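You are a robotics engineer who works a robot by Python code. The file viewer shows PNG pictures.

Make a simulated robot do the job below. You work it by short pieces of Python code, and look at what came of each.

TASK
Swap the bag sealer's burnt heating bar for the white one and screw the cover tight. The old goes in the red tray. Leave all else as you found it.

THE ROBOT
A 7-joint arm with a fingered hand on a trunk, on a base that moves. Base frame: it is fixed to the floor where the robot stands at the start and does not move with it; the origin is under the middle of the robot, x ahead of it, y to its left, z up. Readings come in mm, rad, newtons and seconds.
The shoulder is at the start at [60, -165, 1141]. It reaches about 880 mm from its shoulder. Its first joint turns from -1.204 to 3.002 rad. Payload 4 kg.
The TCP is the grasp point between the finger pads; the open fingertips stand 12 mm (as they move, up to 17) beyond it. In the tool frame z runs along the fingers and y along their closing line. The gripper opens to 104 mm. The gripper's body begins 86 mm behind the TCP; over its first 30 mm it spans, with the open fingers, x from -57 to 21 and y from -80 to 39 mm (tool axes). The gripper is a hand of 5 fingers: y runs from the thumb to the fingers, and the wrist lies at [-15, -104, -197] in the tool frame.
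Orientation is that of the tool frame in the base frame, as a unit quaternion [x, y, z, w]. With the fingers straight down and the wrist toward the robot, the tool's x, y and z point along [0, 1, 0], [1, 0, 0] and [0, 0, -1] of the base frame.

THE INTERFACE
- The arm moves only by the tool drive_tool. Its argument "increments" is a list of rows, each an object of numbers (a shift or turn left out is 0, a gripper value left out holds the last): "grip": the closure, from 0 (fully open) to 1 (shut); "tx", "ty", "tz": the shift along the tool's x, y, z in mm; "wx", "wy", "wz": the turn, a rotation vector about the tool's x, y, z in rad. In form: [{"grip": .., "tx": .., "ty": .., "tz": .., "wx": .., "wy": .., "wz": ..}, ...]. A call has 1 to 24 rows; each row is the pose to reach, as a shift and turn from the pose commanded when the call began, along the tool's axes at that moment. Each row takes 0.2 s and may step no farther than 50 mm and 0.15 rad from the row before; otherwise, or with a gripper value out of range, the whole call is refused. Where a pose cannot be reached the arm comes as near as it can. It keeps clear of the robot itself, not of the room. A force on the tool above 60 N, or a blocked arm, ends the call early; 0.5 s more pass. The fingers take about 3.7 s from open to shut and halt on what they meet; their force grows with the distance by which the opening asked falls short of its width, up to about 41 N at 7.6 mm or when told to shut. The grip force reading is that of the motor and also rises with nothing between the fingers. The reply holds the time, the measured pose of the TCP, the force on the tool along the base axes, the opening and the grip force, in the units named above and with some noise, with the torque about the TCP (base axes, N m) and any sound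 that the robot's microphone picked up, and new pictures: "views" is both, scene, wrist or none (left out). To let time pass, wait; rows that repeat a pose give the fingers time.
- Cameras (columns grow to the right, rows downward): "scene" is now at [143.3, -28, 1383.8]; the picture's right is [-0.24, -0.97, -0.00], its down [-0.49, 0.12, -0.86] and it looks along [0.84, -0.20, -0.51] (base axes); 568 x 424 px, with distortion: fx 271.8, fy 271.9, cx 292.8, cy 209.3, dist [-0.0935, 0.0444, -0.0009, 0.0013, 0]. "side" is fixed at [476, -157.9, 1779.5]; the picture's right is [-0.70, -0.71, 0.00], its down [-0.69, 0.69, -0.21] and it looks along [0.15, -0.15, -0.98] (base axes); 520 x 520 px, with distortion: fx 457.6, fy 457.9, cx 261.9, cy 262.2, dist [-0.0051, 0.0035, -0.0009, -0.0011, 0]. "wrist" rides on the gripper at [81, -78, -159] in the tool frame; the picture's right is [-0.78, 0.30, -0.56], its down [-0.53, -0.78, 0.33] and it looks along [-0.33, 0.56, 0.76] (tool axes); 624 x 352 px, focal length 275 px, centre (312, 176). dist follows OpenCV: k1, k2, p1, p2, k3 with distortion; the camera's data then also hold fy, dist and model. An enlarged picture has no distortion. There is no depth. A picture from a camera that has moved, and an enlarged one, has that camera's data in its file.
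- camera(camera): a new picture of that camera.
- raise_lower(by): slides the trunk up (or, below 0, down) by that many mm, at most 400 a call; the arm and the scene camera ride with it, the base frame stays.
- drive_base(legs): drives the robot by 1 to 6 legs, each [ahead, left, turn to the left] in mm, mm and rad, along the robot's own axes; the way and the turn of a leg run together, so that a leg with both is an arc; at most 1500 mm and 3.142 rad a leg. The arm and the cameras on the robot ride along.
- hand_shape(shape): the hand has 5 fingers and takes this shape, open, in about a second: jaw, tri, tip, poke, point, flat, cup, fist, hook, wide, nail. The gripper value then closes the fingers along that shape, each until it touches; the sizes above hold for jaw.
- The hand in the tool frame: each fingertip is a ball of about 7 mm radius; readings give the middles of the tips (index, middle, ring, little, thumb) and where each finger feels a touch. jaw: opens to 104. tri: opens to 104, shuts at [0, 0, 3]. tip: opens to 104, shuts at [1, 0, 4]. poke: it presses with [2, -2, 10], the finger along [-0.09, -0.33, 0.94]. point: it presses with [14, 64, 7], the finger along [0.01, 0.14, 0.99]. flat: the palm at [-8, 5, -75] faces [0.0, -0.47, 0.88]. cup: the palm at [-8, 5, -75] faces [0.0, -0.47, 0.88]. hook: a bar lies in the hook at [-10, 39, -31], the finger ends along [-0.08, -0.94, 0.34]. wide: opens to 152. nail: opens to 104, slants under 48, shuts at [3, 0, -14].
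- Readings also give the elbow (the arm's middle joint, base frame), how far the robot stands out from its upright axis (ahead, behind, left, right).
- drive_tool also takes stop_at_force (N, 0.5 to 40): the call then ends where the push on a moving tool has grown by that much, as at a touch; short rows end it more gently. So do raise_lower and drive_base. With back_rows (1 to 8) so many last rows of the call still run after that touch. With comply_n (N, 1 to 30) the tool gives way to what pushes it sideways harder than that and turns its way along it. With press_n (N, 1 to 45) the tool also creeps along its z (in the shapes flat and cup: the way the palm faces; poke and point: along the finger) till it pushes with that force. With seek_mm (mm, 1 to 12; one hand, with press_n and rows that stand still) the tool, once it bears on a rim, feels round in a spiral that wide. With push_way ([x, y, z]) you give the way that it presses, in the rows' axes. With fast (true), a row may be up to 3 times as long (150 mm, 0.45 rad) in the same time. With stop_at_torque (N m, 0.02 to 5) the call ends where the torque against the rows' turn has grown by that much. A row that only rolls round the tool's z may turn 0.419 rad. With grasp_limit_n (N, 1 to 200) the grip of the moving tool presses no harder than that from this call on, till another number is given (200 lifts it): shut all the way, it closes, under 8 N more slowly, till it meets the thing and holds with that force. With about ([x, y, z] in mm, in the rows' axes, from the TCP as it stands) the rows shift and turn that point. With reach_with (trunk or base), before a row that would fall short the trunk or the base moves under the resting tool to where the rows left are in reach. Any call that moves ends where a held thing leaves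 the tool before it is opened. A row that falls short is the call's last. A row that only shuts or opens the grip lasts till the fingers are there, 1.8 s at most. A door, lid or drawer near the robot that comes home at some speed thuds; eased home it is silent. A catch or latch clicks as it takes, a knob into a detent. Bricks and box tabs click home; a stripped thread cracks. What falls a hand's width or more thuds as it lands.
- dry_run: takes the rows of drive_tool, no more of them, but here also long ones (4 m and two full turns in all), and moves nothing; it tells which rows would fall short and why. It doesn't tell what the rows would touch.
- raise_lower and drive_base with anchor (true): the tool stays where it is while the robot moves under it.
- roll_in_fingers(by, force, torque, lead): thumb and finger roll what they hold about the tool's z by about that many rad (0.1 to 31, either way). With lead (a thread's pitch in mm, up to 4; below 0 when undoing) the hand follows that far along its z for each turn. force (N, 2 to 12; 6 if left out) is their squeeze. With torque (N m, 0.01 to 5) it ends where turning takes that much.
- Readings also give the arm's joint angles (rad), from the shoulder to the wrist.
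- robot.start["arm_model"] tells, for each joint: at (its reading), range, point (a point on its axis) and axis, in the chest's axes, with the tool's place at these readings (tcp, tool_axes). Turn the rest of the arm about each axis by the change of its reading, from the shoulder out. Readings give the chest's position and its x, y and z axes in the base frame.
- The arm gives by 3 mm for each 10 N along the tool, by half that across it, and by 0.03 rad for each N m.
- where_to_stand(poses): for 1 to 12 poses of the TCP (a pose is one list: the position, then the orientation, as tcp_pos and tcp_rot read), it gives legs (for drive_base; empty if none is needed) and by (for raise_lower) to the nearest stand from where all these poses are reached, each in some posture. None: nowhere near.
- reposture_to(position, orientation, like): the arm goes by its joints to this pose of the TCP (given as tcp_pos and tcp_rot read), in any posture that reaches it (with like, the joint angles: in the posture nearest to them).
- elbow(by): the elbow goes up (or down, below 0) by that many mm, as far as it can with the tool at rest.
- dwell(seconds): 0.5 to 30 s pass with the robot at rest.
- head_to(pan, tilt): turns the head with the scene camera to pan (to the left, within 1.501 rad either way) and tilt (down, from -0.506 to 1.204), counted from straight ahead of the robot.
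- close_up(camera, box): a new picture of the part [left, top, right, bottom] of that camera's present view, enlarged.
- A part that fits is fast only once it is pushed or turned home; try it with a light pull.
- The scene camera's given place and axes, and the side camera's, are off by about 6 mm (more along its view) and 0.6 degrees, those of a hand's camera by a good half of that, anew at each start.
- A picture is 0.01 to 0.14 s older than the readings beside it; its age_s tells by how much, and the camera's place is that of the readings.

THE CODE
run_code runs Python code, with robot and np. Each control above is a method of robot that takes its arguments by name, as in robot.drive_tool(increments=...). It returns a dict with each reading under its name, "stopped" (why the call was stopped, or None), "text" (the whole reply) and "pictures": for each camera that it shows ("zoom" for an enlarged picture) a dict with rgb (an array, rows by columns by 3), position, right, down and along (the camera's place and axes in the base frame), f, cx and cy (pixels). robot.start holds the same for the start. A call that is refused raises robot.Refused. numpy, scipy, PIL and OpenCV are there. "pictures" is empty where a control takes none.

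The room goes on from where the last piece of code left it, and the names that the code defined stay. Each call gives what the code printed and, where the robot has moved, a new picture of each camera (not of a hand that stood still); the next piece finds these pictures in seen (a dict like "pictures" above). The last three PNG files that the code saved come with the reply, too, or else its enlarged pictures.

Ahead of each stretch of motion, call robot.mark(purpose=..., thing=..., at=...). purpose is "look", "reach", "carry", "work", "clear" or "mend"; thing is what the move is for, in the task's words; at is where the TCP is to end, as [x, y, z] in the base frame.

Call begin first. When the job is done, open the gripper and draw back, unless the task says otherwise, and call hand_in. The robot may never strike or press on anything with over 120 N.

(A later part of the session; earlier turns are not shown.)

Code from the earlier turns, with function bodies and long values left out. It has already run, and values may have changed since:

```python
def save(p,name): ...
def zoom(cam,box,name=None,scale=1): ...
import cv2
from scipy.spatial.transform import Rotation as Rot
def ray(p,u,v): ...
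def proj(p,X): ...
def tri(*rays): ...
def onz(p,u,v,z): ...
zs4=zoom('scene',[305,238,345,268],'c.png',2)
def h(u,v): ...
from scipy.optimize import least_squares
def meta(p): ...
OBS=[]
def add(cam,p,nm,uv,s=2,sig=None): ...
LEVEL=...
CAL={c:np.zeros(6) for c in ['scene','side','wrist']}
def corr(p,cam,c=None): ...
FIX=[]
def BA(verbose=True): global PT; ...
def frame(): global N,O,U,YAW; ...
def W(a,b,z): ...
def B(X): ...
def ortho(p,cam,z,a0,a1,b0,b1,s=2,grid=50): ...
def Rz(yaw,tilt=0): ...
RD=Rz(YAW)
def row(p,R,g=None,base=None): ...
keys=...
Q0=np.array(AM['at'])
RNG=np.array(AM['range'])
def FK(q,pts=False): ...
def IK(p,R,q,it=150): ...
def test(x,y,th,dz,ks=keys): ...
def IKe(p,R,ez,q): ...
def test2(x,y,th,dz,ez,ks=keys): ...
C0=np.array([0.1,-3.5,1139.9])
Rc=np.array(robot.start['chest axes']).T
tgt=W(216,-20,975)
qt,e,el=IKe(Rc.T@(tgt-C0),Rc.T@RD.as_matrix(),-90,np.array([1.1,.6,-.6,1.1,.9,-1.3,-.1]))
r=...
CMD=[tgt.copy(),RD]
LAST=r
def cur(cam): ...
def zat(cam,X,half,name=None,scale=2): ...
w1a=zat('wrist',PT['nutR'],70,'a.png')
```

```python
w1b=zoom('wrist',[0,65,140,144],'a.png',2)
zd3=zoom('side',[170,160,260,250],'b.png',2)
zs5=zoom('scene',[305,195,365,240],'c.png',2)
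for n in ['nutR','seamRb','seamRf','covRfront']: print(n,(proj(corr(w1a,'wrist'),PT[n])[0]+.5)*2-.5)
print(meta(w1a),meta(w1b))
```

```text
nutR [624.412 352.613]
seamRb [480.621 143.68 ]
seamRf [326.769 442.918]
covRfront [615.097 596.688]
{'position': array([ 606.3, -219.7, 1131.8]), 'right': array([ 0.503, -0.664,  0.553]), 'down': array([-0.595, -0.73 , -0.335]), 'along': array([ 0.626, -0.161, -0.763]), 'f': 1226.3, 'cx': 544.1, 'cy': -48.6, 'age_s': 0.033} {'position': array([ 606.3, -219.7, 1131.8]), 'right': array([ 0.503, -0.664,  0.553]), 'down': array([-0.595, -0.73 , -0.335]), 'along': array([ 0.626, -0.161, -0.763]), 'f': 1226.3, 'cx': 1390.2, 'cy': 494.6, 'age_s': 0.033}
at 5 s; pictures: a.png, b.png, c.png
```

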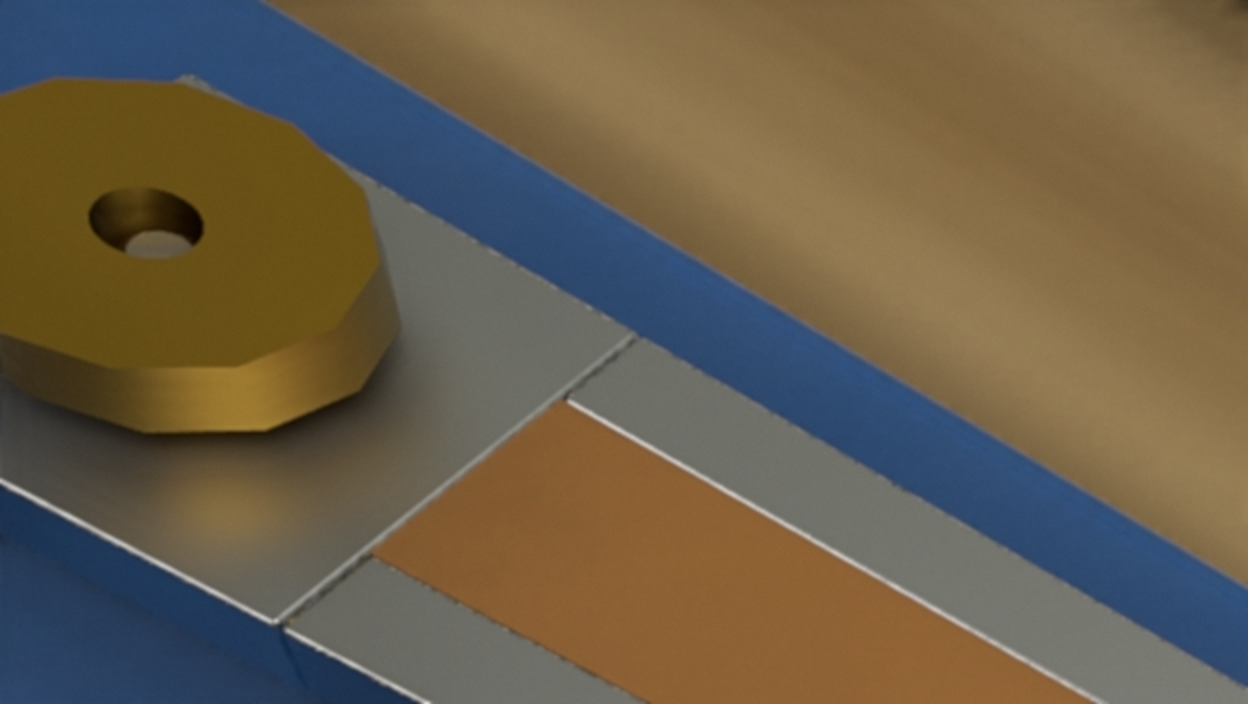

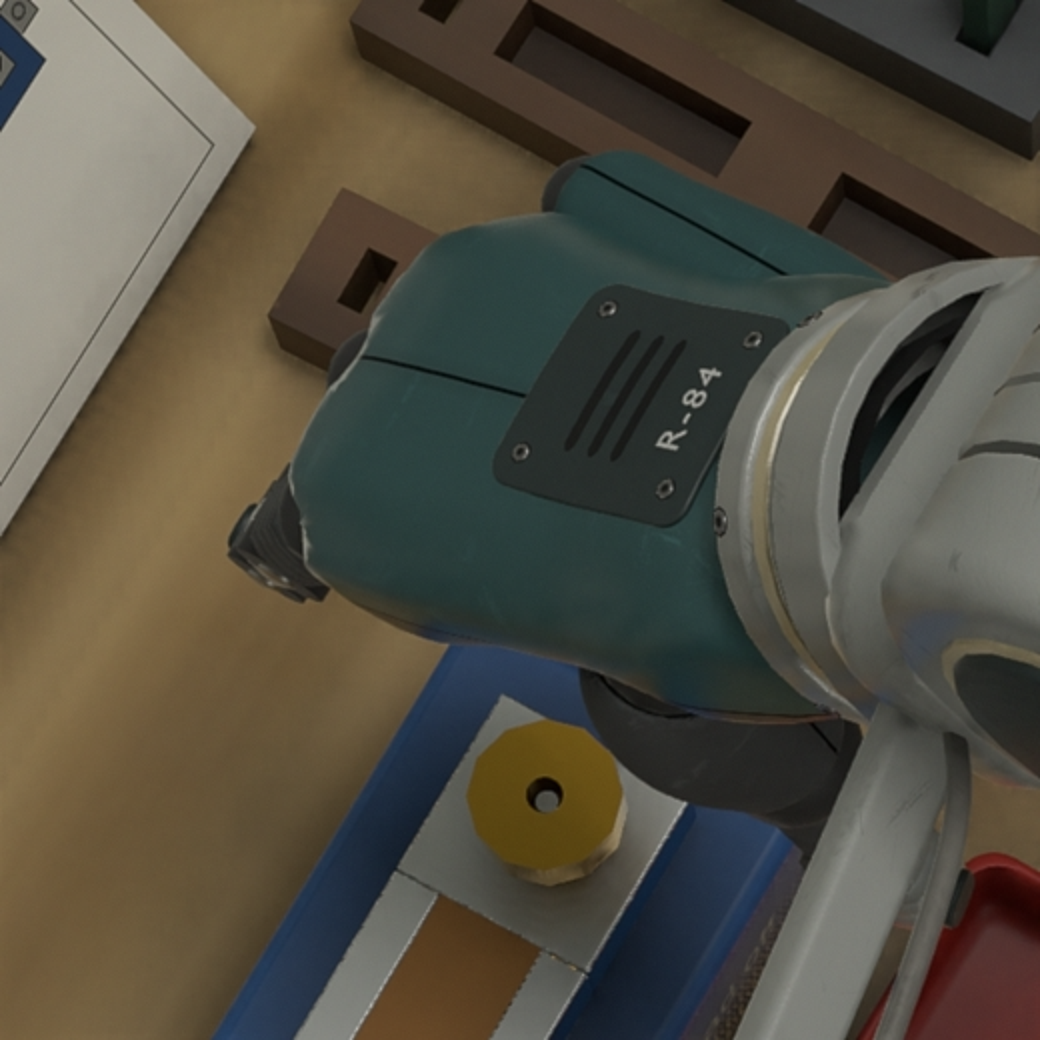

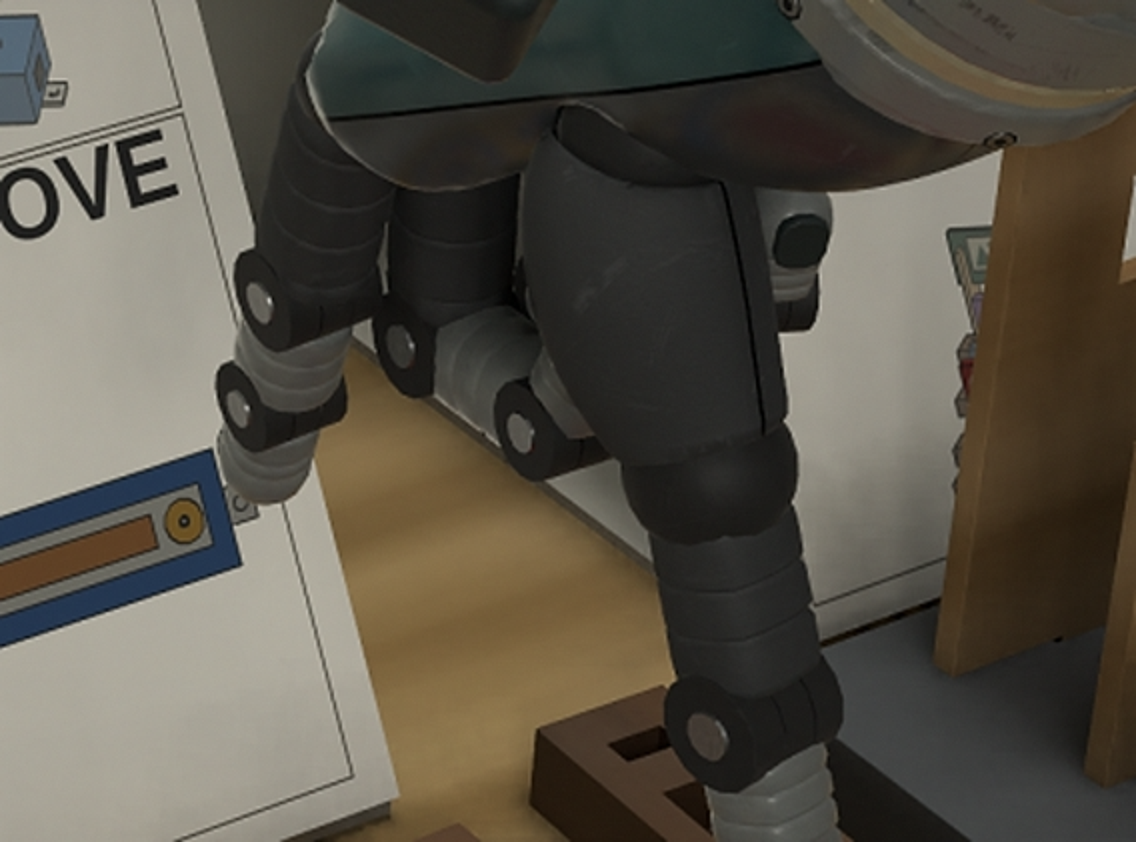

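```python
for nm,a in [('nutR',(647,365)),('seamRb',(505,155)),('seamRf',(352,459)),('covRfront',(638,608)),('covRback',(767,307)),('wh1',(1127,133)),('wh2',(1115,163)),('wc',(1104,55)),('boardBR',(1243,49))][:-1]: add('wrist',w1a,nm,a)
for nm,a in [('nutL',(146,222)),('seamLb',(638,335)),('seamLf',(281,626))]: add('wrist',w1b,nm,a)
for nm,a in [('covRback',(503,694)),('nutR',(545,795)),('wh1',(368,249)),('wh2',(338,302)),('wc',(342,187))]: add('side',zd3,nm,a)
for nm,a in [('wh1',(669,101)),('wh2',(591,134)),('wc',(673,36))]: add('scene',zs4,nm,a)
LEVEL.append(['wh1','wh2','wc'])
from scipy.sparse import lil_matrix
def BA(verbose=True,show=None):
    global PT,VO
    names=sorted({o[2] for o in OBS})
    names=[n for n in names if len({tuple(o[1]['position']) for o in OBS if o[2]==n})>1]
    obs=[o for o in OBS if o[2] in names]
    X0=[tri(*[ray(corr(o[1],o[0]),*o[3]) for o in obs if o[2]==n])[0] for n in names]
    cams=['scene','side','wrist']
    views=sorted({(o[0],)+tuple(o[1]['position']) for o in obs})
    ci=np.array([cams.index(o[0]) for o in obs]);vi=np.array([views.index((o[0],)+tuple(o[1]['position'])) for o in obs]);ni=np.array([names.index(o[2]) for o in obs])
    RR=Rot.from_matrix([np.stack([o[1]['right'],o[1]['down'],o[1]['along']],1) for o in obs]);PP=np.array([o[1]['position'] for o in obs])
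    F=np.array([o[1]['f'] for o in obs]);XY=np.array([(o[3]-[o[1]['cx'],o[1]['cy']])/o[1]['f'] for o in obs])
    D0=np.linalg.norm(np.array(X0)[ni]-PP,axis=1)
    SG=np.hypot(np.array([o[4] or 0.6 for o in obs])/F,0.1/D0)
    nv=len(views);nn=len(names)
    vs=np.array([{'wrist':[.3]*3+[.0015]*3,'scene':[.3]*3+[.0007]*3,'side':[.01]*3+[1e-5]*3}[v[0]] for v in views])
    cs=np.array([k*np.array([3.5,3.5,6,.0065,.0065,.0065]) for k in (1,1,.6)])
    def res(x,det=False):
        C=x[:18].reshape(3,6);P=x[18:18+3*nn].reshape(-1,3);V=x[18+3*nn:].reshape(-1,6)
        c=C[ci]+V[vi]
        Y=Rot.from_rotvec(c[:,3:]).inv().apply(RR.inv().apply(P[ni]-PP)-c[:,:3])
        e=Y[:,:2]/Y[:,2:]-XY
        if det: return e*D0[:,None]
        r=[(e/SG[:,None]).ravel(),(C/cs).ravel(),(V/vs).ravel()]
        for L in LEVEL:
            z=np.array([P[names.index(n)][2] for n in L if n in names])
            if len(z)>1: r.append((z-z.mean())/0.2)
        for n,dv,val,s in FIX:
            if n in names: r.append([(P[names.index(n)]@dv-val)/s])
        return np.concatenate(r)
    x0=np.concatenate([CAL[c] for c in cams]+X0+[np.zeros(6*nv)])
    sol=least_squares(res,x0,x_scale=np.concatenate([cs.ravel(),np.ones(3*nn),vs.ravel()]))
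    for i,c in enumerate(cams): CAL[c]=sol.x[6*i:6*i+6]
    PT=dict(zip(names,sol.x[18:18+3*nn].reshape(-1,3)));VO=dict(zip(views,sol.x[18+3*nn:].reshape(-1,6)))
    sd=np.sqrt(np.diag(np.linalg.inv(sol.jac.T@sol.jac)))
    if verbose:
        print('cost',sol.cost,len(sol.fun)-len(x0))
        for i,c in enumerate(cams): print(c,CAL[c][:3],np.degrees(CAL[c][3:]),'sd',sd[6*i:6*i+3],np.degrees(sd[6*i+3:6*i+6]))
        for i,n in enumerate(names):
            if show is None or n in show: print(n,B(PT[n]).round(1),sd[18+3*i:21+3*i].round(1))
        print([(o[0],o[2],e.round(2)) for o,e in zip(obs,res(sol.x,True)) if np.abs(e).max()>0.5])
BA()
```

```text
cost 2990.9832842153587 72
scene [22.4   -7.506  8.13 ] [-0.617 -1.168 -0.076] sd [1.828 2.251 2.699] [0.162 0.138 0.117]
side [13.198 -7.453 -8.454] [-0.429 -0.948 -0.914] sd [2.42  2.525 3.018] [0.161 0.158 0.142]
wrist [-10.895  -7.216  -1.061] [-1.051  2.55  -0.751] sd [1.711 1.74  2.838] [0.134 0.116 0.137]
boardBL [-95.6 142.3 790.6] [2.8 2.1 3.8]
c1 [  25.9 -152.7  811.8] [2.3 1.8 3.2]
c2 [  26.2 -168.5  811.8] [2.3 1.8 3.2]
c3 [-140.5 -156.3  811.9] [2.3 1.8 3.2]
c4 [-140.  -172.1  811.9] [2.3 1.8 3.2]
covLback [-10.1  22.7 856.2] [2.4 1.8 3.1]
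covLfront [ -8.8 -17.  856.3] [2.4 1.8 3.1]
covRback [241.8  25.9 856.3] [2.7 2.2 3.1]
covRfront [241.  -14.9 856.2] [2.6 2.2 3.1]
holeL [-128.2 -163.7  811.9] [2.3 1.8 3.2]
holeR [  14.2 -160.7  811.8] [2.3 1.8 3.2]
nutL [  6.8   3.7 871.4] [2.4 1.8 3. ]
nutR [225.    5.6 871.2] [2.6 2.1 3.1]
pad [ -65.1   -7.2 1152.4] [2.6 2.  3.7]
pintop [-230.6   64.9  890.8] [2.4 2.1 3.2]
seamLb [ 28.8  23.8 855.9] [2.4 1.9 3.1]
seamLf [ 29.  -16.  856.4] [2.4 1.8 3.1]
seamRb [202.5  25.5 855.9] [2.7 2.1 3.1]
seamRf [202.6 -15.1 856.3] [2.6 2.1 3.1]
wc [321.5 124.2 799. ] [3.3 2.5 3.6]
wh1 [317.7 112.8 799.6] [3.3 2.5 3.6]
wh2 [308.5 110.3 799.9] [3.2 2.4 3.6]
yel [-110.7  117.4  798.1] [2.7 2.1 3.8]
[('scene', 'c2', array([-0.62, -0.05])), ('side', 'covLfront', array([-0.53, -0.37])), ('scene', 'covRfront', array([ 0.59, -0.08])), ('side', 'covRfront', array([0.74, 0.68])), ('side', 'seamLf', array([-0.56,  0.22])), ('side', 'seamLb', array([-0.58, -0.99])), ('side', 'seamRf', array([0.47, 1.23])), ('scene', 'pintop', array([1.23, 0.19])), ('scene', 'pad', array([2.93, 0.37])), ('side', 'pad', array([-0.59,  0.48])), ('wrist', 'holeR', array([-0.77, -0.62])), ('wrist', 'c1', array([-0.79, -0.8 ])), ('wrist', 'c2', array([ 0.25, -0.71])), ('wrist', 'nutR', array([0.78, 1.76])), ('wrist', 'covRfront', array([-0.27, -0.74])), ('wrist', 'wh1', array([-0.94,  0.99])), ('wrist', 'wh2', array([-5.96, -6.46])), ('wrist', 'wc', array([8.26, 7.22])), ('wrist', 'seamLf', array([0.07, 0.57])), ('side', 'covRback', array([ 0.76, -0.69])), ('side', 'wh1', array([-0.64, -0.69])), ('side', 'wh2', array([ 2.62, -2.54])), ('side', 'wc', array([-3.07,  3.42])), ('scene', 'wh2', array([ 3.61, -0.53])), ('scene', 'wc', array([-4.16,  1.16]))]
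at 5 s; pictures: none, as the robot has not moved
```

```python
OBS=[o for o in OBS if not(o[0]=='wrist' and o[2] in('wh1','wh2','wc')) and o[2]!='pad']
for nm,a in [('wh1',(1183,168)),('wh2',(1127,133)),('wc',(1237,140))]: add('wrist',w1a,nm,a)
for c in CAL: CAL[c]=np.zeros(6)
BA()
```

```text
cost 15.44112954896675 71
scene [3.23  1.25  9.115] [0.114 0.133 0.203] sd [1.824 2.263 2.701] [0.163 0.138 0.118]
side [-2.343  3.753 -6.891] [-0.204 -0.068  0.012] sd [2.451 2.508 3.001] [0.162 0.161 0.143]
wrist [ 0.721 -0.84   1.086] [-0.155  0.17   0.215] sd [1.721 1.75  2.836] [0.135 0.115 0.137]
boardBL [-94.2 138.8 800.3] [2.8 2.1 3.8]
c1 [  19.  -152.5  819.1] [2.3 1.8 3.2]
c2 [  19.  -168.   819.1] [2.3 1.8 3.2]
c3 [-144.8 -153.3  819.1] [2.3 1.8 3.2]
c4 [-144.7 -168.8  819.1] [2.3 1.8 3.2]
covLback [-13.3  20.9 863.1] [2.4 1.8 3.1]
covLfront [-12.9 -18.3 863.2] [2.4 1.8 3.1]
covRback [234.4  20.6 863.1] [2.7 2.1 3.1]
covRfront [234.2 -19.  863.1] [2.6 2.1 3.1]
holeL [-132.9 -160.8  819.1] [2.3 1.8 3.2]
holeR [   7.2 -160.2  819.1] [2.3 1.8 3.2]
nutL [  2.7   1.5 878.3] [2.4 1.8 3. ]
nutR [218.6   0.9 878.3] [2.6 2.1 3. ]
pintop [-229.9   67.1  894.8] [2.4 2.1 3.2]
seamLb [ 24.8  21.  863.1] [2.4 1.8 3.1]
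seamLf [ 24.8 -18.2 863.1] [2.4 1.8 3.1]
seamRb [196.8  20.7 863.1] [2.6 2.1 3.1]
seamRf [196.9 -18.7 863.1] [2.6 2.1 3.1]
wc [319.5 112.4 812.4] [3.2 2.4 3.5]
wh1 [310.9 101.6 812.5] [3.2 2.4 3.5]
wh2 [298.7 101.2 812.5] [3.2 2.4 3.5]
yel [-109.6  114.9  807. ] [2.7 2.  3.7]
[('wrist', 'c2', array([ 0.22, -0.51])), ('wrist', 'nutR', array([0.86, 0.32]))]
at 5 s; pictures: none, as the robot has not moved
```

```python
frame();RD=Rz(YAW)
GR=0.0
def G(w): return float(np.clip(1-w/104,0,1))
def brief(r):
    R=Rot.from_quat(r['tcp_rot'])
    known={'stopped','text','time','tcp_pos','tcp_rot','wrist_force','wrist_torque','grip_width','grip_force','shape','fingertips','joint angles','elbow','trunk travel left (down, up)','robot x, y, heading','stands out','chest position','chest axes','head pan, tilt','pictures'}
    F=np.array(r['wrist_force'])
    print('t',r['time'],'B',B(r['tcp_pos']).round(1),'rot',(RD.inv()*R).as_rotvec().round(3),'F',np.round([F@U,F@N,F[2]],1),'T',r['wrist_torque'],'w',r['grip_width'],'gf',r['grip_force'],'tips',r['fingertips'][0],r['fingertips'][4],'stop',r['stopped'])
    for l in r['text'].split('\n'):
        if l.split(':')[0] not in known: print('   ',l)
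def drive(rows,end=None,**kw):
    global CMD,LAST,GR
    r=robot.drive_tool(increments=rows,**kw);LAST=r;brief(r)
    for x in rows: GR=x.get('grip',GR)
    if r['stopped'] or end is None or 'press_n' in kw or 'comply_n' in kw: sync(r,None if end is None else end[1])
    else: CMD=[np.array(end[0],float),end[1]]
    return r
def sync(r,R=None):
    global CMD,LAST
    LAST=r;CMD=[np.array(r['tcp_pos'],float),Rot.from_quat(r['tcp_rot']) if R is None else R]
def path(wps,step=40,rad=25):
    P=[CMD[0]]+[np.array(w,float) for w in wps];pts=[P[0]]
    for i in range(1,len(P)-1):
        a,b=P[i-1]-P[i],P[i+1]-P[i];la,lb=np.linalg.norm(a),np.linalg.norm(b);d=min(rad,la*.5,lb*.5)
        A,C=P[i]+a/la*d,P[i]+b/lb*d
        pts+=[(1-t)**2*A+2*t*(1-t)*P[i]+t*t*C for t in np.linspace(0,1,12)]
    pts=np.array(pts+[P[-1]]);s=np.r_[0,np.cumsum(np.linalg.norm(np.diff(pts,axis=0),axis=1))]
    n=int(min(24,max(1,np.ceil(s[-1]*1.35/step))));t=np.arange(1,n+1)/n;e=0.3*t+0.7*(3*t*t-2*t**3)
    return np.stack([np.interp(e*s[-1],s,pts[:,k]) for k in range(3)],1),e
def go(wps,R=None,g=None,step=40,rad=25,hold=0,**kw):
    R=CMD[1] if R is None else R
    ps,e=path(wps,step,rad);dw=(CMD[1].inv()*R).as_rotvec()
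    rows=[row(p,CMD[1]*Rot.from_rotvec(dw*k),g) for p,k in zip(ps,e)]
    rows+=[dict(rows[-1]) for _ in range(min(hold,24-len(rows)))]
    return drive(rows,(ps[-1],R),**kw)
def mark(p,t,at): robot.mark(purpose=p,thing=t,at=[round(float(v),1) for v in at])
r=go([W(216,0,903)],RD,G(44),step=12)
w2a=zat('wrist',W(216,0,888),75,'a.png')
zs6=zat('scene',W(216,0,888),22,'b.png')
def tipsW(r): return np.array(r['tcp_pos'])+Rot.from_quat(r['tcp_rot']).apply(np.array(r['fingertips']))
def overlay(p,cam,name,pts=(),balls=(),lines=(),s=2):
    im=cv2.resize(np.ascontiguousarray(p['rgb']),None,fx=s,fy=s,interpolation=cv2.INTER_CUBIC);q=corr(p,cam)
    f=lambda X:tuple(int(round(v*16)) for v in (proj(q,X)[0]+.5)*s-.5)
    for X in pts: cv2.circle(im,f(X),40,(255,0,0),-1,cv2.LINE_AA,4)
    for X in balls: cv2.circle(im,f(X),int(16*7*s*q['f']/((X-q['position'])@q['along'])),(0,255,0),1,cv2.LINE_AA,4)
    for L in lines:
        for a,b in zip(L[:-1],L[1:]): cv2.line(im,f(a),f(b),(255,0,255),1,cv2.LINE_AA,4)
    save(im,name)
overlay(w2a,'wrist','a.png',[PT[n] for n in('nutR','seamRb','seamRf','covRfront')],tipsW(r)[[0,4]])
overlay(zs6,'scene','b.png',[PT[n] for n in('nutR','seamRb','seamRf','covRfront')],tipsW(r)[[0,4]])
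```

```text
t 7.6 B [215.6   0.3 902.7] rot [-0.     0.003 -0.   ] F [ 0.  -1.   0.5] T [-0.01, 0.0, -0.01] w 44.3 gf 0.1 tips [1.2, 29.0, 4.2] [-0.1, -30.1, 2.9] stop None
    joints allow a turn about the tool's z of: [1.92, -0.698]
at 8 s; pictures: scene, wrist, side, a.png, b.png
```

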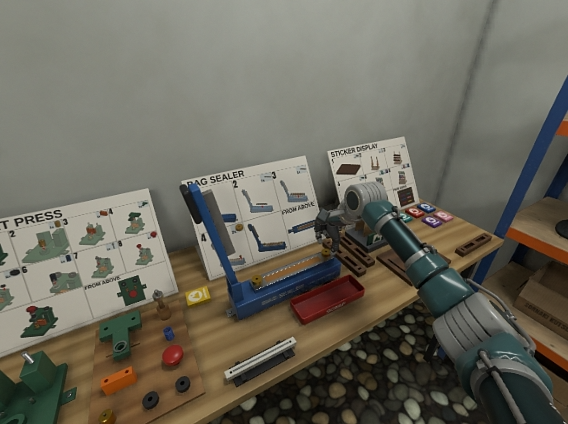

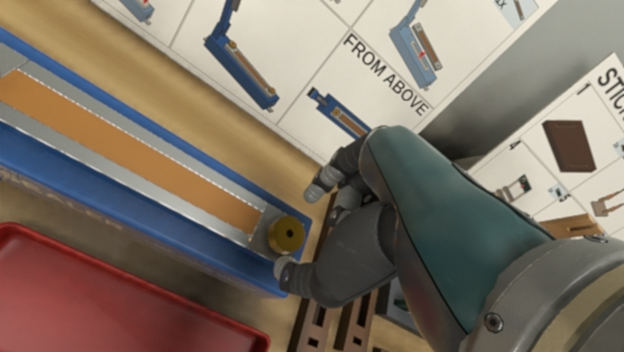

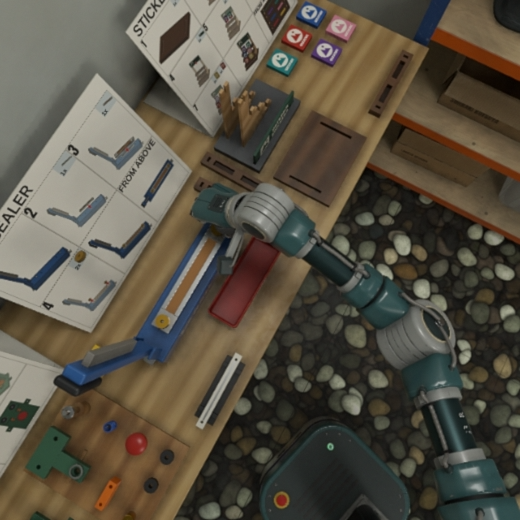

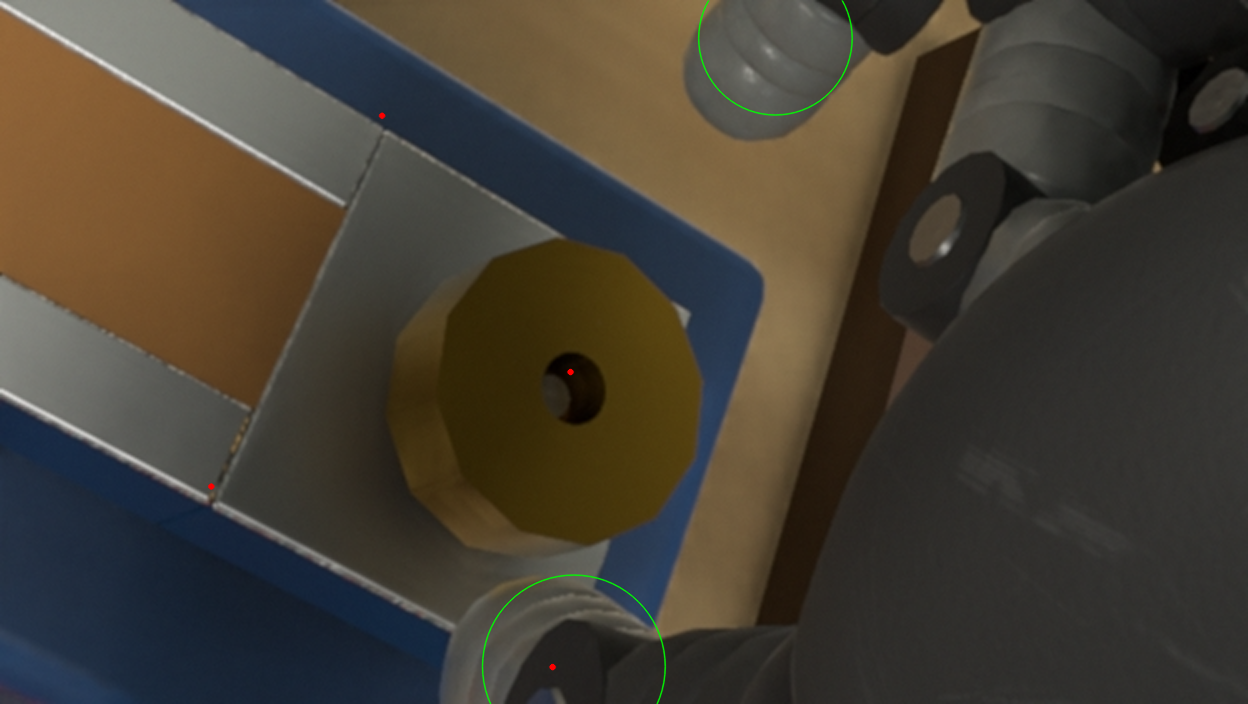

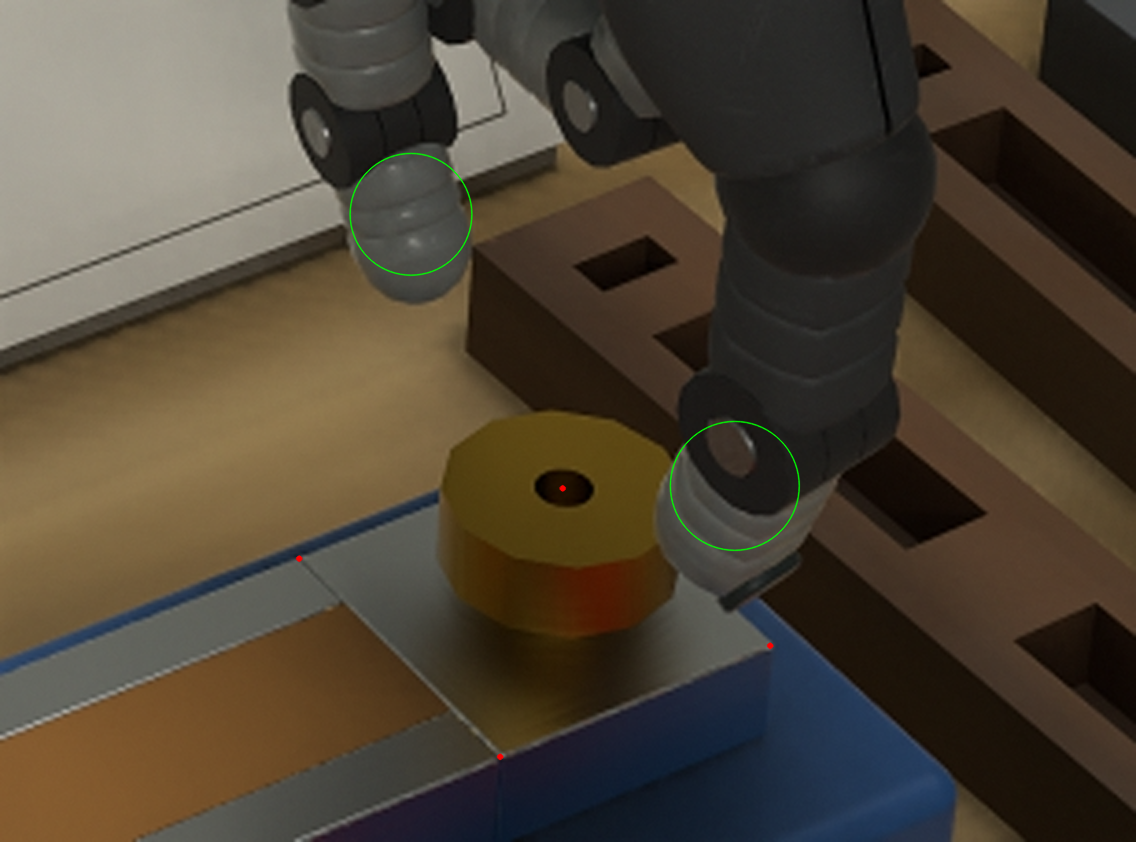

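```python
for nm,a in [('nutR',(573,388)),('seamRb',(385,129)),('seamRf',(213,503)),('covRback',(691,313))]: add('wrist',w2a,nm,a)
for nm,a in [('nutR',(564,488)),('seamRb',(299,559)),('seamRf',(500,757)),('covRfront',(770,646)),('wh1',(648,236)),('wh2',(574,267)),('wc',(651,177))]: add('scene',zs6,nm,a)
tw=tipsW(LAST)
add('wrist',w2a,'i2',(758,66),sig=2);add('scene',zs6,'i2',(414,245),sig=2)
add('scene',zs6,'t2',(722,527),sig=3);add('wrist',w2a,'t2',(538,670),sig=6)
for n,X in (('i2',tw[0]),('t2',tw[4])):
    for k in range(3): FIX.append((n,np.eye(3)[k],X[k],0.8))
BA();print(B(tw[0]),B(tw[4]))
w2b=zat('wrist',W(216,0,897),120)
overlay(w2b,'wrist','a.png',[PT[n] for n in('nutR','seamRb','seamRf','covRfront')],tw[[0,4]])
overlay(zs6,'scene','b.png',[PT[n] for n in('nutR','seamRb','seamRf','covRfront')],tw[[0,4]])
```

```text
cost 23.40525213318692 101
scene [ 3.303 -1.557  9.091] [0.17  0.175 0.238] sd [1.464 1.882 2.291] [0.14  0.111 0.107]
side [-2.419  3.632 -8.015] [-0.18  -0.05   0.072] sd [2.29  2.36  2.695] [0.142 0.141 0.127]
wrist [ 2.587 -2.512 -2.302] [-0.144  0.216  0.242] sd [0.743 0.79  1.533] [0.113 0.104 0.122]
boardBL [-96.  135.7 806.1] [1.5 1.2 2.1]
c1 [  17.1 -154.   824.5] [1.2 0.8 1.4]
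c2 [  17.1 -169.5  824.5] [1.2 0.9 1.4]
c3 [-145.9 -155.1  824.6] [1.3 1.1 1.5]
c4 [-145.7 -170.5  824.6] [1.3 1.1 1.5]
covLback [-15.3  18.5 868.5] [1.2 0.9 1.3]
covLfront [-14.9 -20.5 868.5] [1.1 0.8 1.3]
covRback [231.4  18.7 868.5] [1.2 0.8 1.3]
covRfront [231.1 -20.7 868.5] [1.1 0.8 1.3]
holeL [-134.1 -162.5  824.6] [1.3 1.1 1.5]
holeR [   5.4 -161.7  824.6] [1.2 0.9 1.4]
i2 [215.   29.  898.6] [0.7 0.6 0.7]
nutL [  0.6  -0.8 883.6] [1.1 0.8 1.3]
nutR [215.6  -1.  883.7] [1.1 0.7 1.3]
pintop [-231.    64.1  900. ] [1.4 1.4 1.6]
seamLb [ 22.6  18.7 868.5] [1.1 0.8 1.3]
seamLf [ 22.7 -20.4 868.5] [1.1 0.8 1.3]
seamRb [193.8  18.7 868.5] [1.1 0.7 1.3]
seamRf [193.9 -20.5 868.5] [1.1 0.7 1.3]
t2 [215.  -29.7 899.2] [0.7 0.6 0.7]
wc [315.8 110.1 818.2] [1.5 1.  1.6]
wh1 [307.3  99.4 818.4] [1.5 0.9 1.6]
wh2 [295.1  99.  818.3] [1.5 0.9 1.6]
yel [-111.4  111.8  812.8] [1.5 1.2 2. ]
[('wrist', 'c2', array([ 0.38, -0.65])), ('wrist', 't2', array([0.33, 0.55]))]
[214.387  29.321 898.515] [215.697 -29.78  899.788]
at 8 s; pictures: a.png, b.png
```

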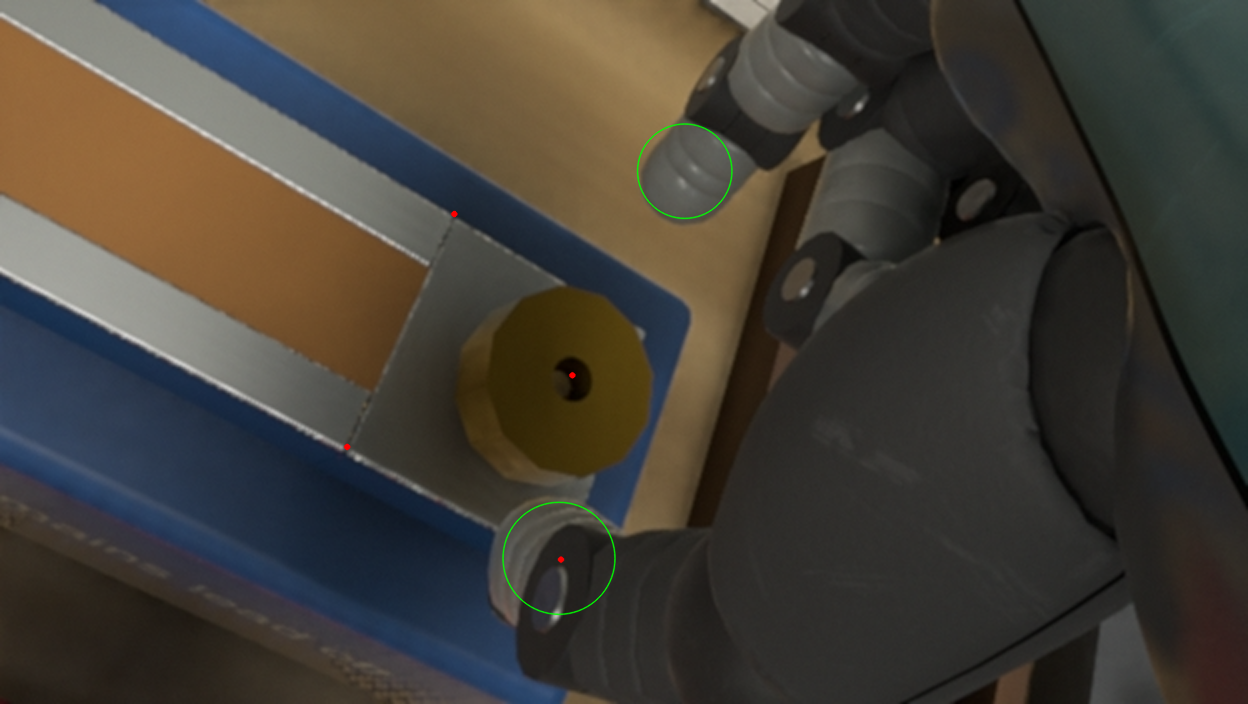

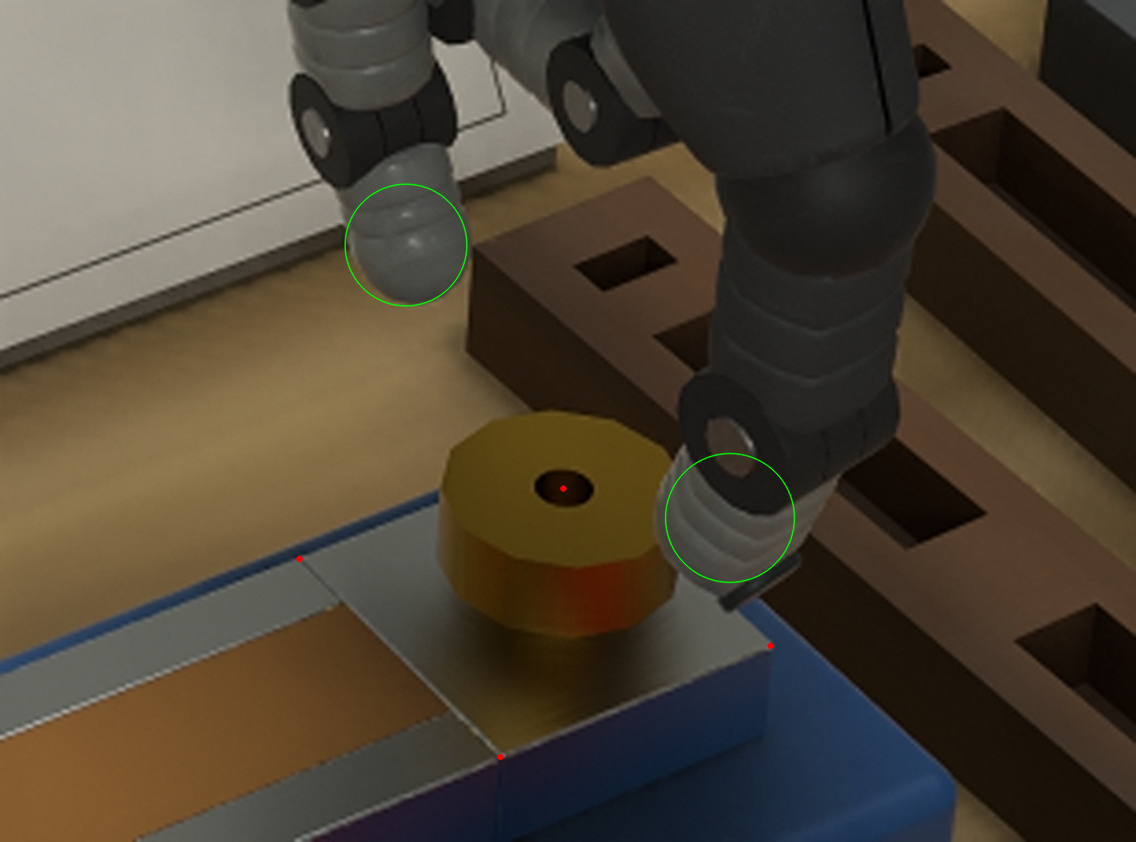

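```python
r=go([W(216.0,-1.2,882.6)],RD,G(38),step=10,stop_at_force=5)
w3a=zat('wrist',W(216,0,880),75,'a.png')
if not r['stopped']:
    mark('work','right thumb nut of the cover',W(216,-1.2,884))
    r=robot.roll_in_fingers(by=-6.28,force=9,lead=-1.0);brief(r);sync(r,RD)
    w3b=zat('wrist',W(216,0,880),75,'b.png')
    zs7=zat('scene',W(216,0,888),22,'c.png')
```

```text
t 8.8 B [216.4  -2.5 882.9] rot [-0.     0.003 -0.   ] F [-0.3  0.8 -0.2] T [-0.04, 0.03, 0.0] w 36.8 gf 0.1 tips [0.3, 25.8, 3.9] [-0.3, -27.2, 3.7] stop None
    joints allow a turn about the tool's z of: [1.92, -0.698]
t 65.9 B [218.2  -2.  884.5] rot [0.002 0.003 0.004] F [ 0.1  0.7 -0.5] T [0.0, 0.01, -0.02] w 32.2 gf 0.1 tips [0.2, 22.9, 3.7] [-0.7, -24.2, 3.2] stop None
    mean force: [-0.08, 0.2, -0.21]
    fingers rolled: -6.283
    strokes: 6
at 66 s; pictures: scene, wrist, side, a.png, b.png, c.png
```

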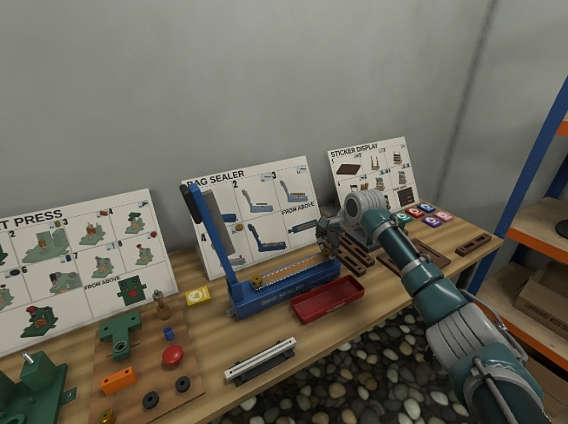

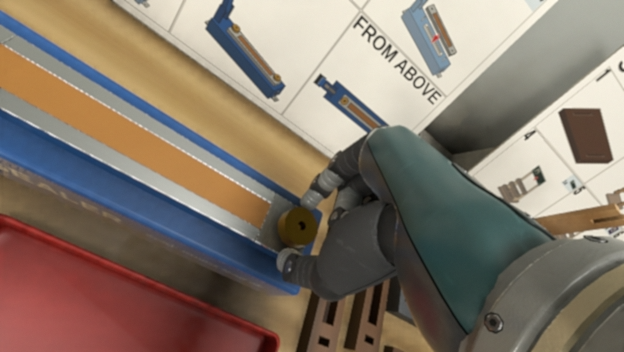

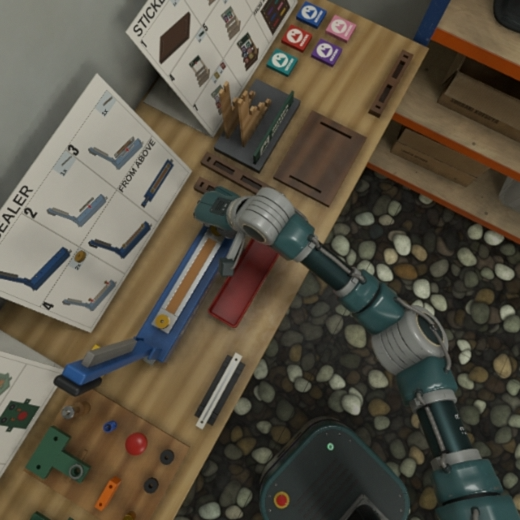

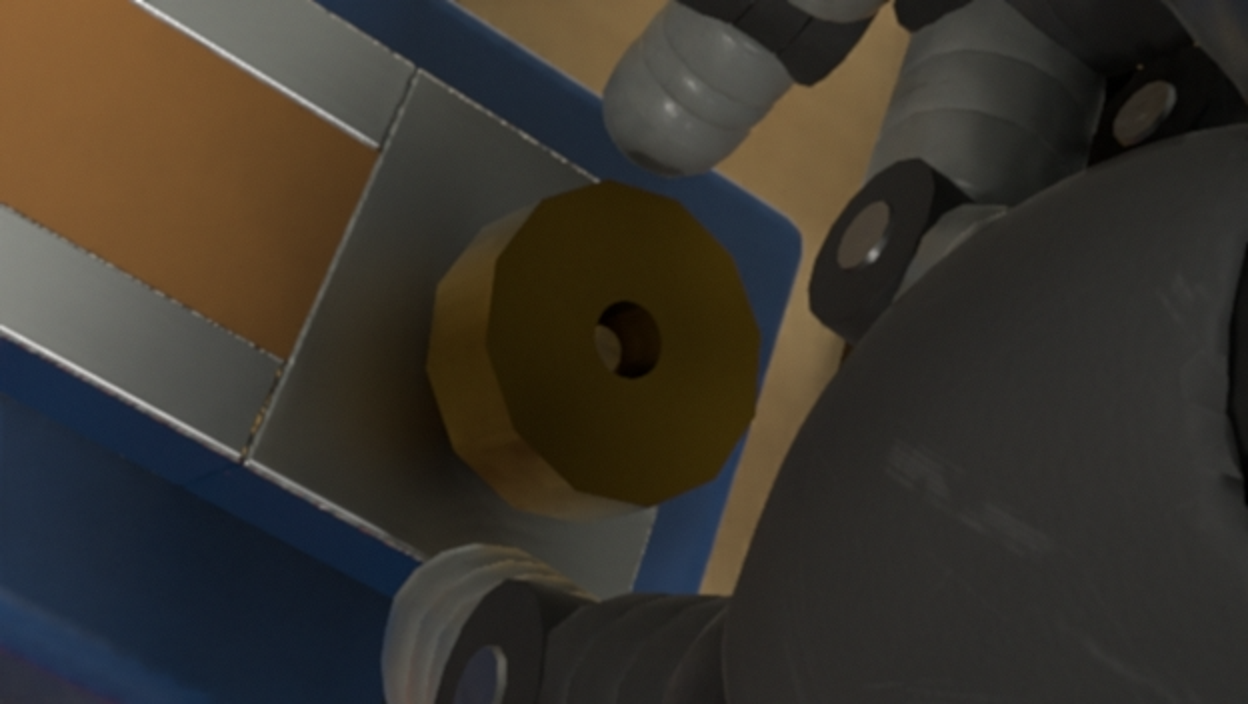

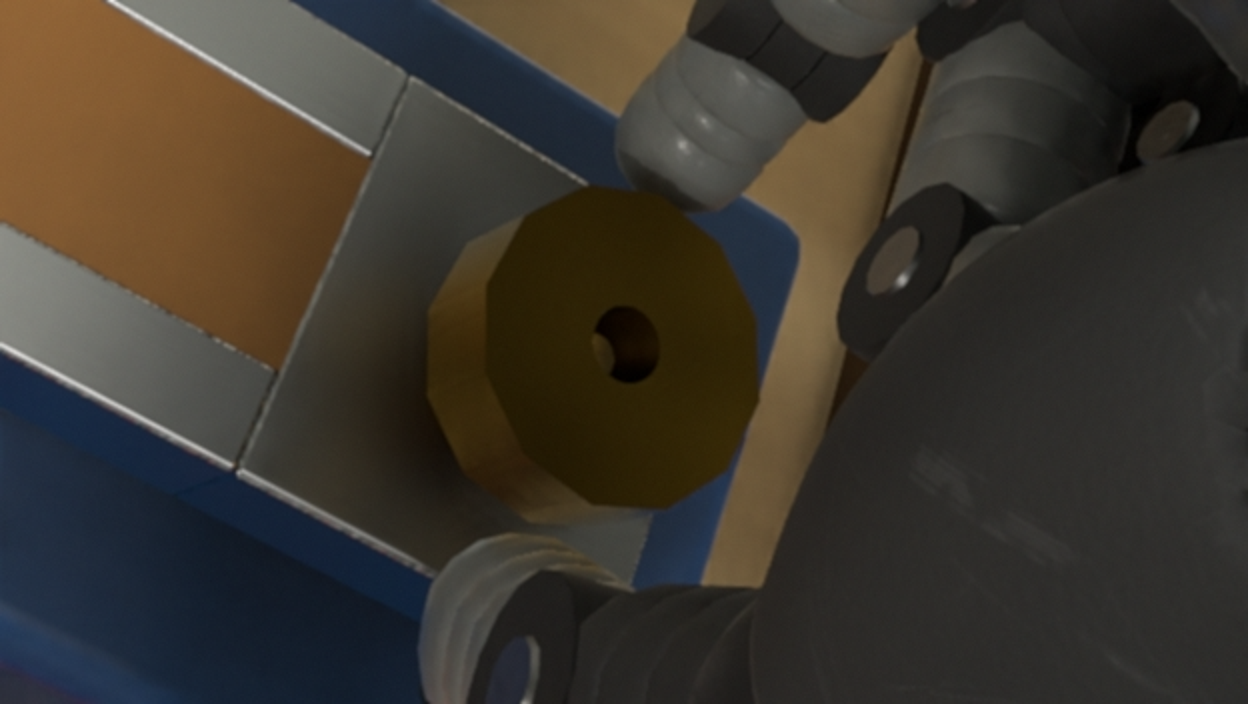

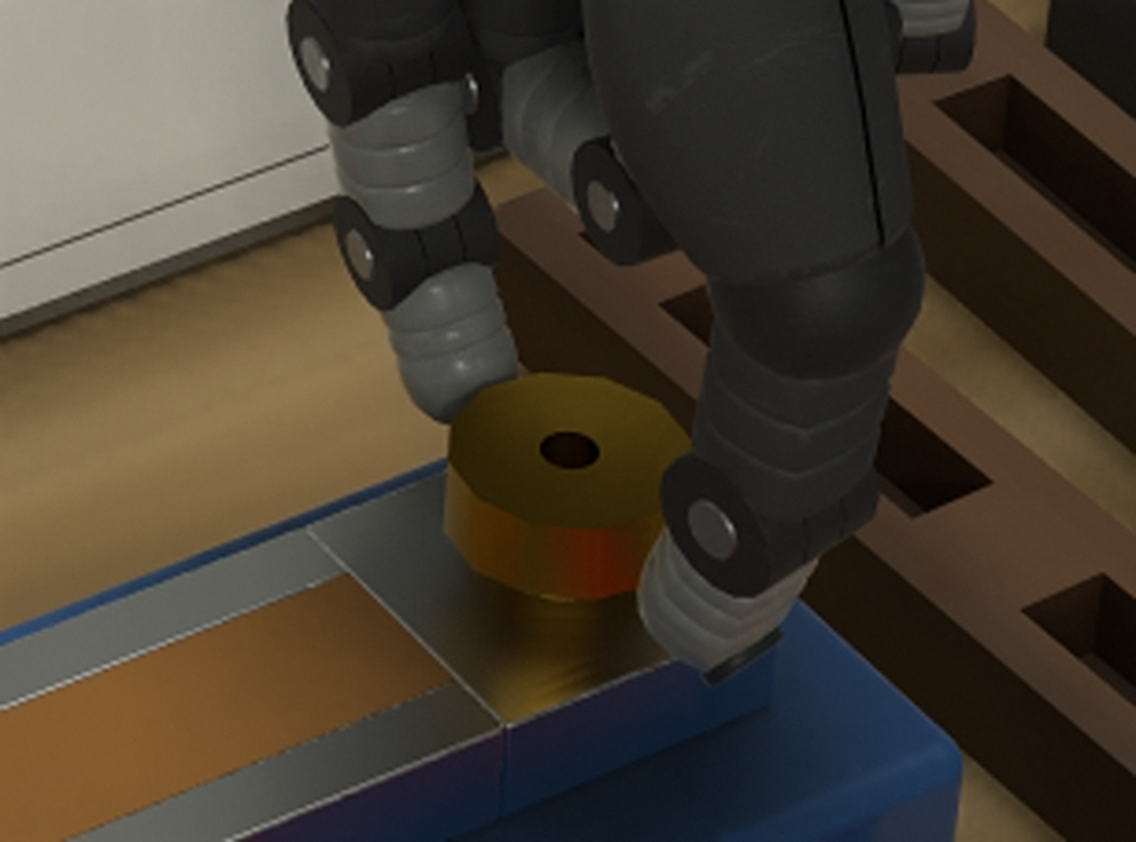

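```python
import time
def hit(p,cam,uv,z,s=2): return B(onz(corr(p,cam),(uv[0]+.5)/s-.5,(uv[1]+.5)/s-.5,z))
def ry(p,cam,uv,s=2): return ray(corr(p,cam),(uv[0]+.5)/s-.5,(uv[1]+.5)/s-.5)
print(hit(w3a,'wrist',(628,339),883.7),hit(w3a,'wrist',(416,68),868.5),hit(w3a,'wrist',(244,461),868.5))
print(hit(w3b,'wrist',(626,344),884.6),hit(w3b,'wrist',(409,76),868.5),hit(w3b,'wrist',(236,470),868.5))
print(hit(zs7,'scene',(570,450),884.6),hit(zs7,'scene',(504,725),868.5))
print(LAST['text'])
overlay(w3b,'wrist','a.png',[],tipsW(LAST)[[0,4]]);overlay(zs7,'scene','b.png',[],tipsW(LAST)[[0,4]])
```

```text
[214.096  -0.504 883.7  ] [192.334  19.179 868.5  ] [192.425 -19.963 868.5  ]
[213.68   -1.405 884.6  ] [192.11   18.219 868.5  ] [192.114 -20.687 868.5  ]
[215.804  -1.196 884.6  ] [193.949 -20.439 868.5  ]
time: 65.9
tcp_pos: [722.5, -272.0, 884.5]
tcp_rot: [0.603, 0.798, 0.0, -0.002]
wrist_force: [0.7, 0.1, -0.5]
mean force: [-0.08, 0.2, -0.21]
wrist_torque: [0.0, 0.01, -0.02]
grip_width: 32.2
grip_force: 0.1
shape: tip
fingertips: [[0.2, 22.9, 3.7], [-8.8, -5.1, -47.8], [-25.2, -6.6, -56.6], [-37.1, -8.5, -63.3], [-0.7, -24.2, 3.2]]
joint angles: [1.023, 0.592, -0.586, 1.091, 0.918, -1.22, -0.12]
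elbow: [313.5, -348.4, 1006.8]
trunk travel left (down, up): [-636.0, 274.0]
robot x, y, heading: [1.8, -1.1, -0.002]
stands out: [770.0, 240.0, 240.0, 426.0]
chest position: [3.6, -3.7, 1140.9]
chest axes: [[1.0, 0.0, -0.0032], [0.0, 1.0, 0.0029], [0.0032, -0.0029, 1.0]]
head pan, tilt: [-0.239, 0.529]
fingers rolled: -6.283
strokes: 6
at 66 s; pictures: a.png, b.png
```

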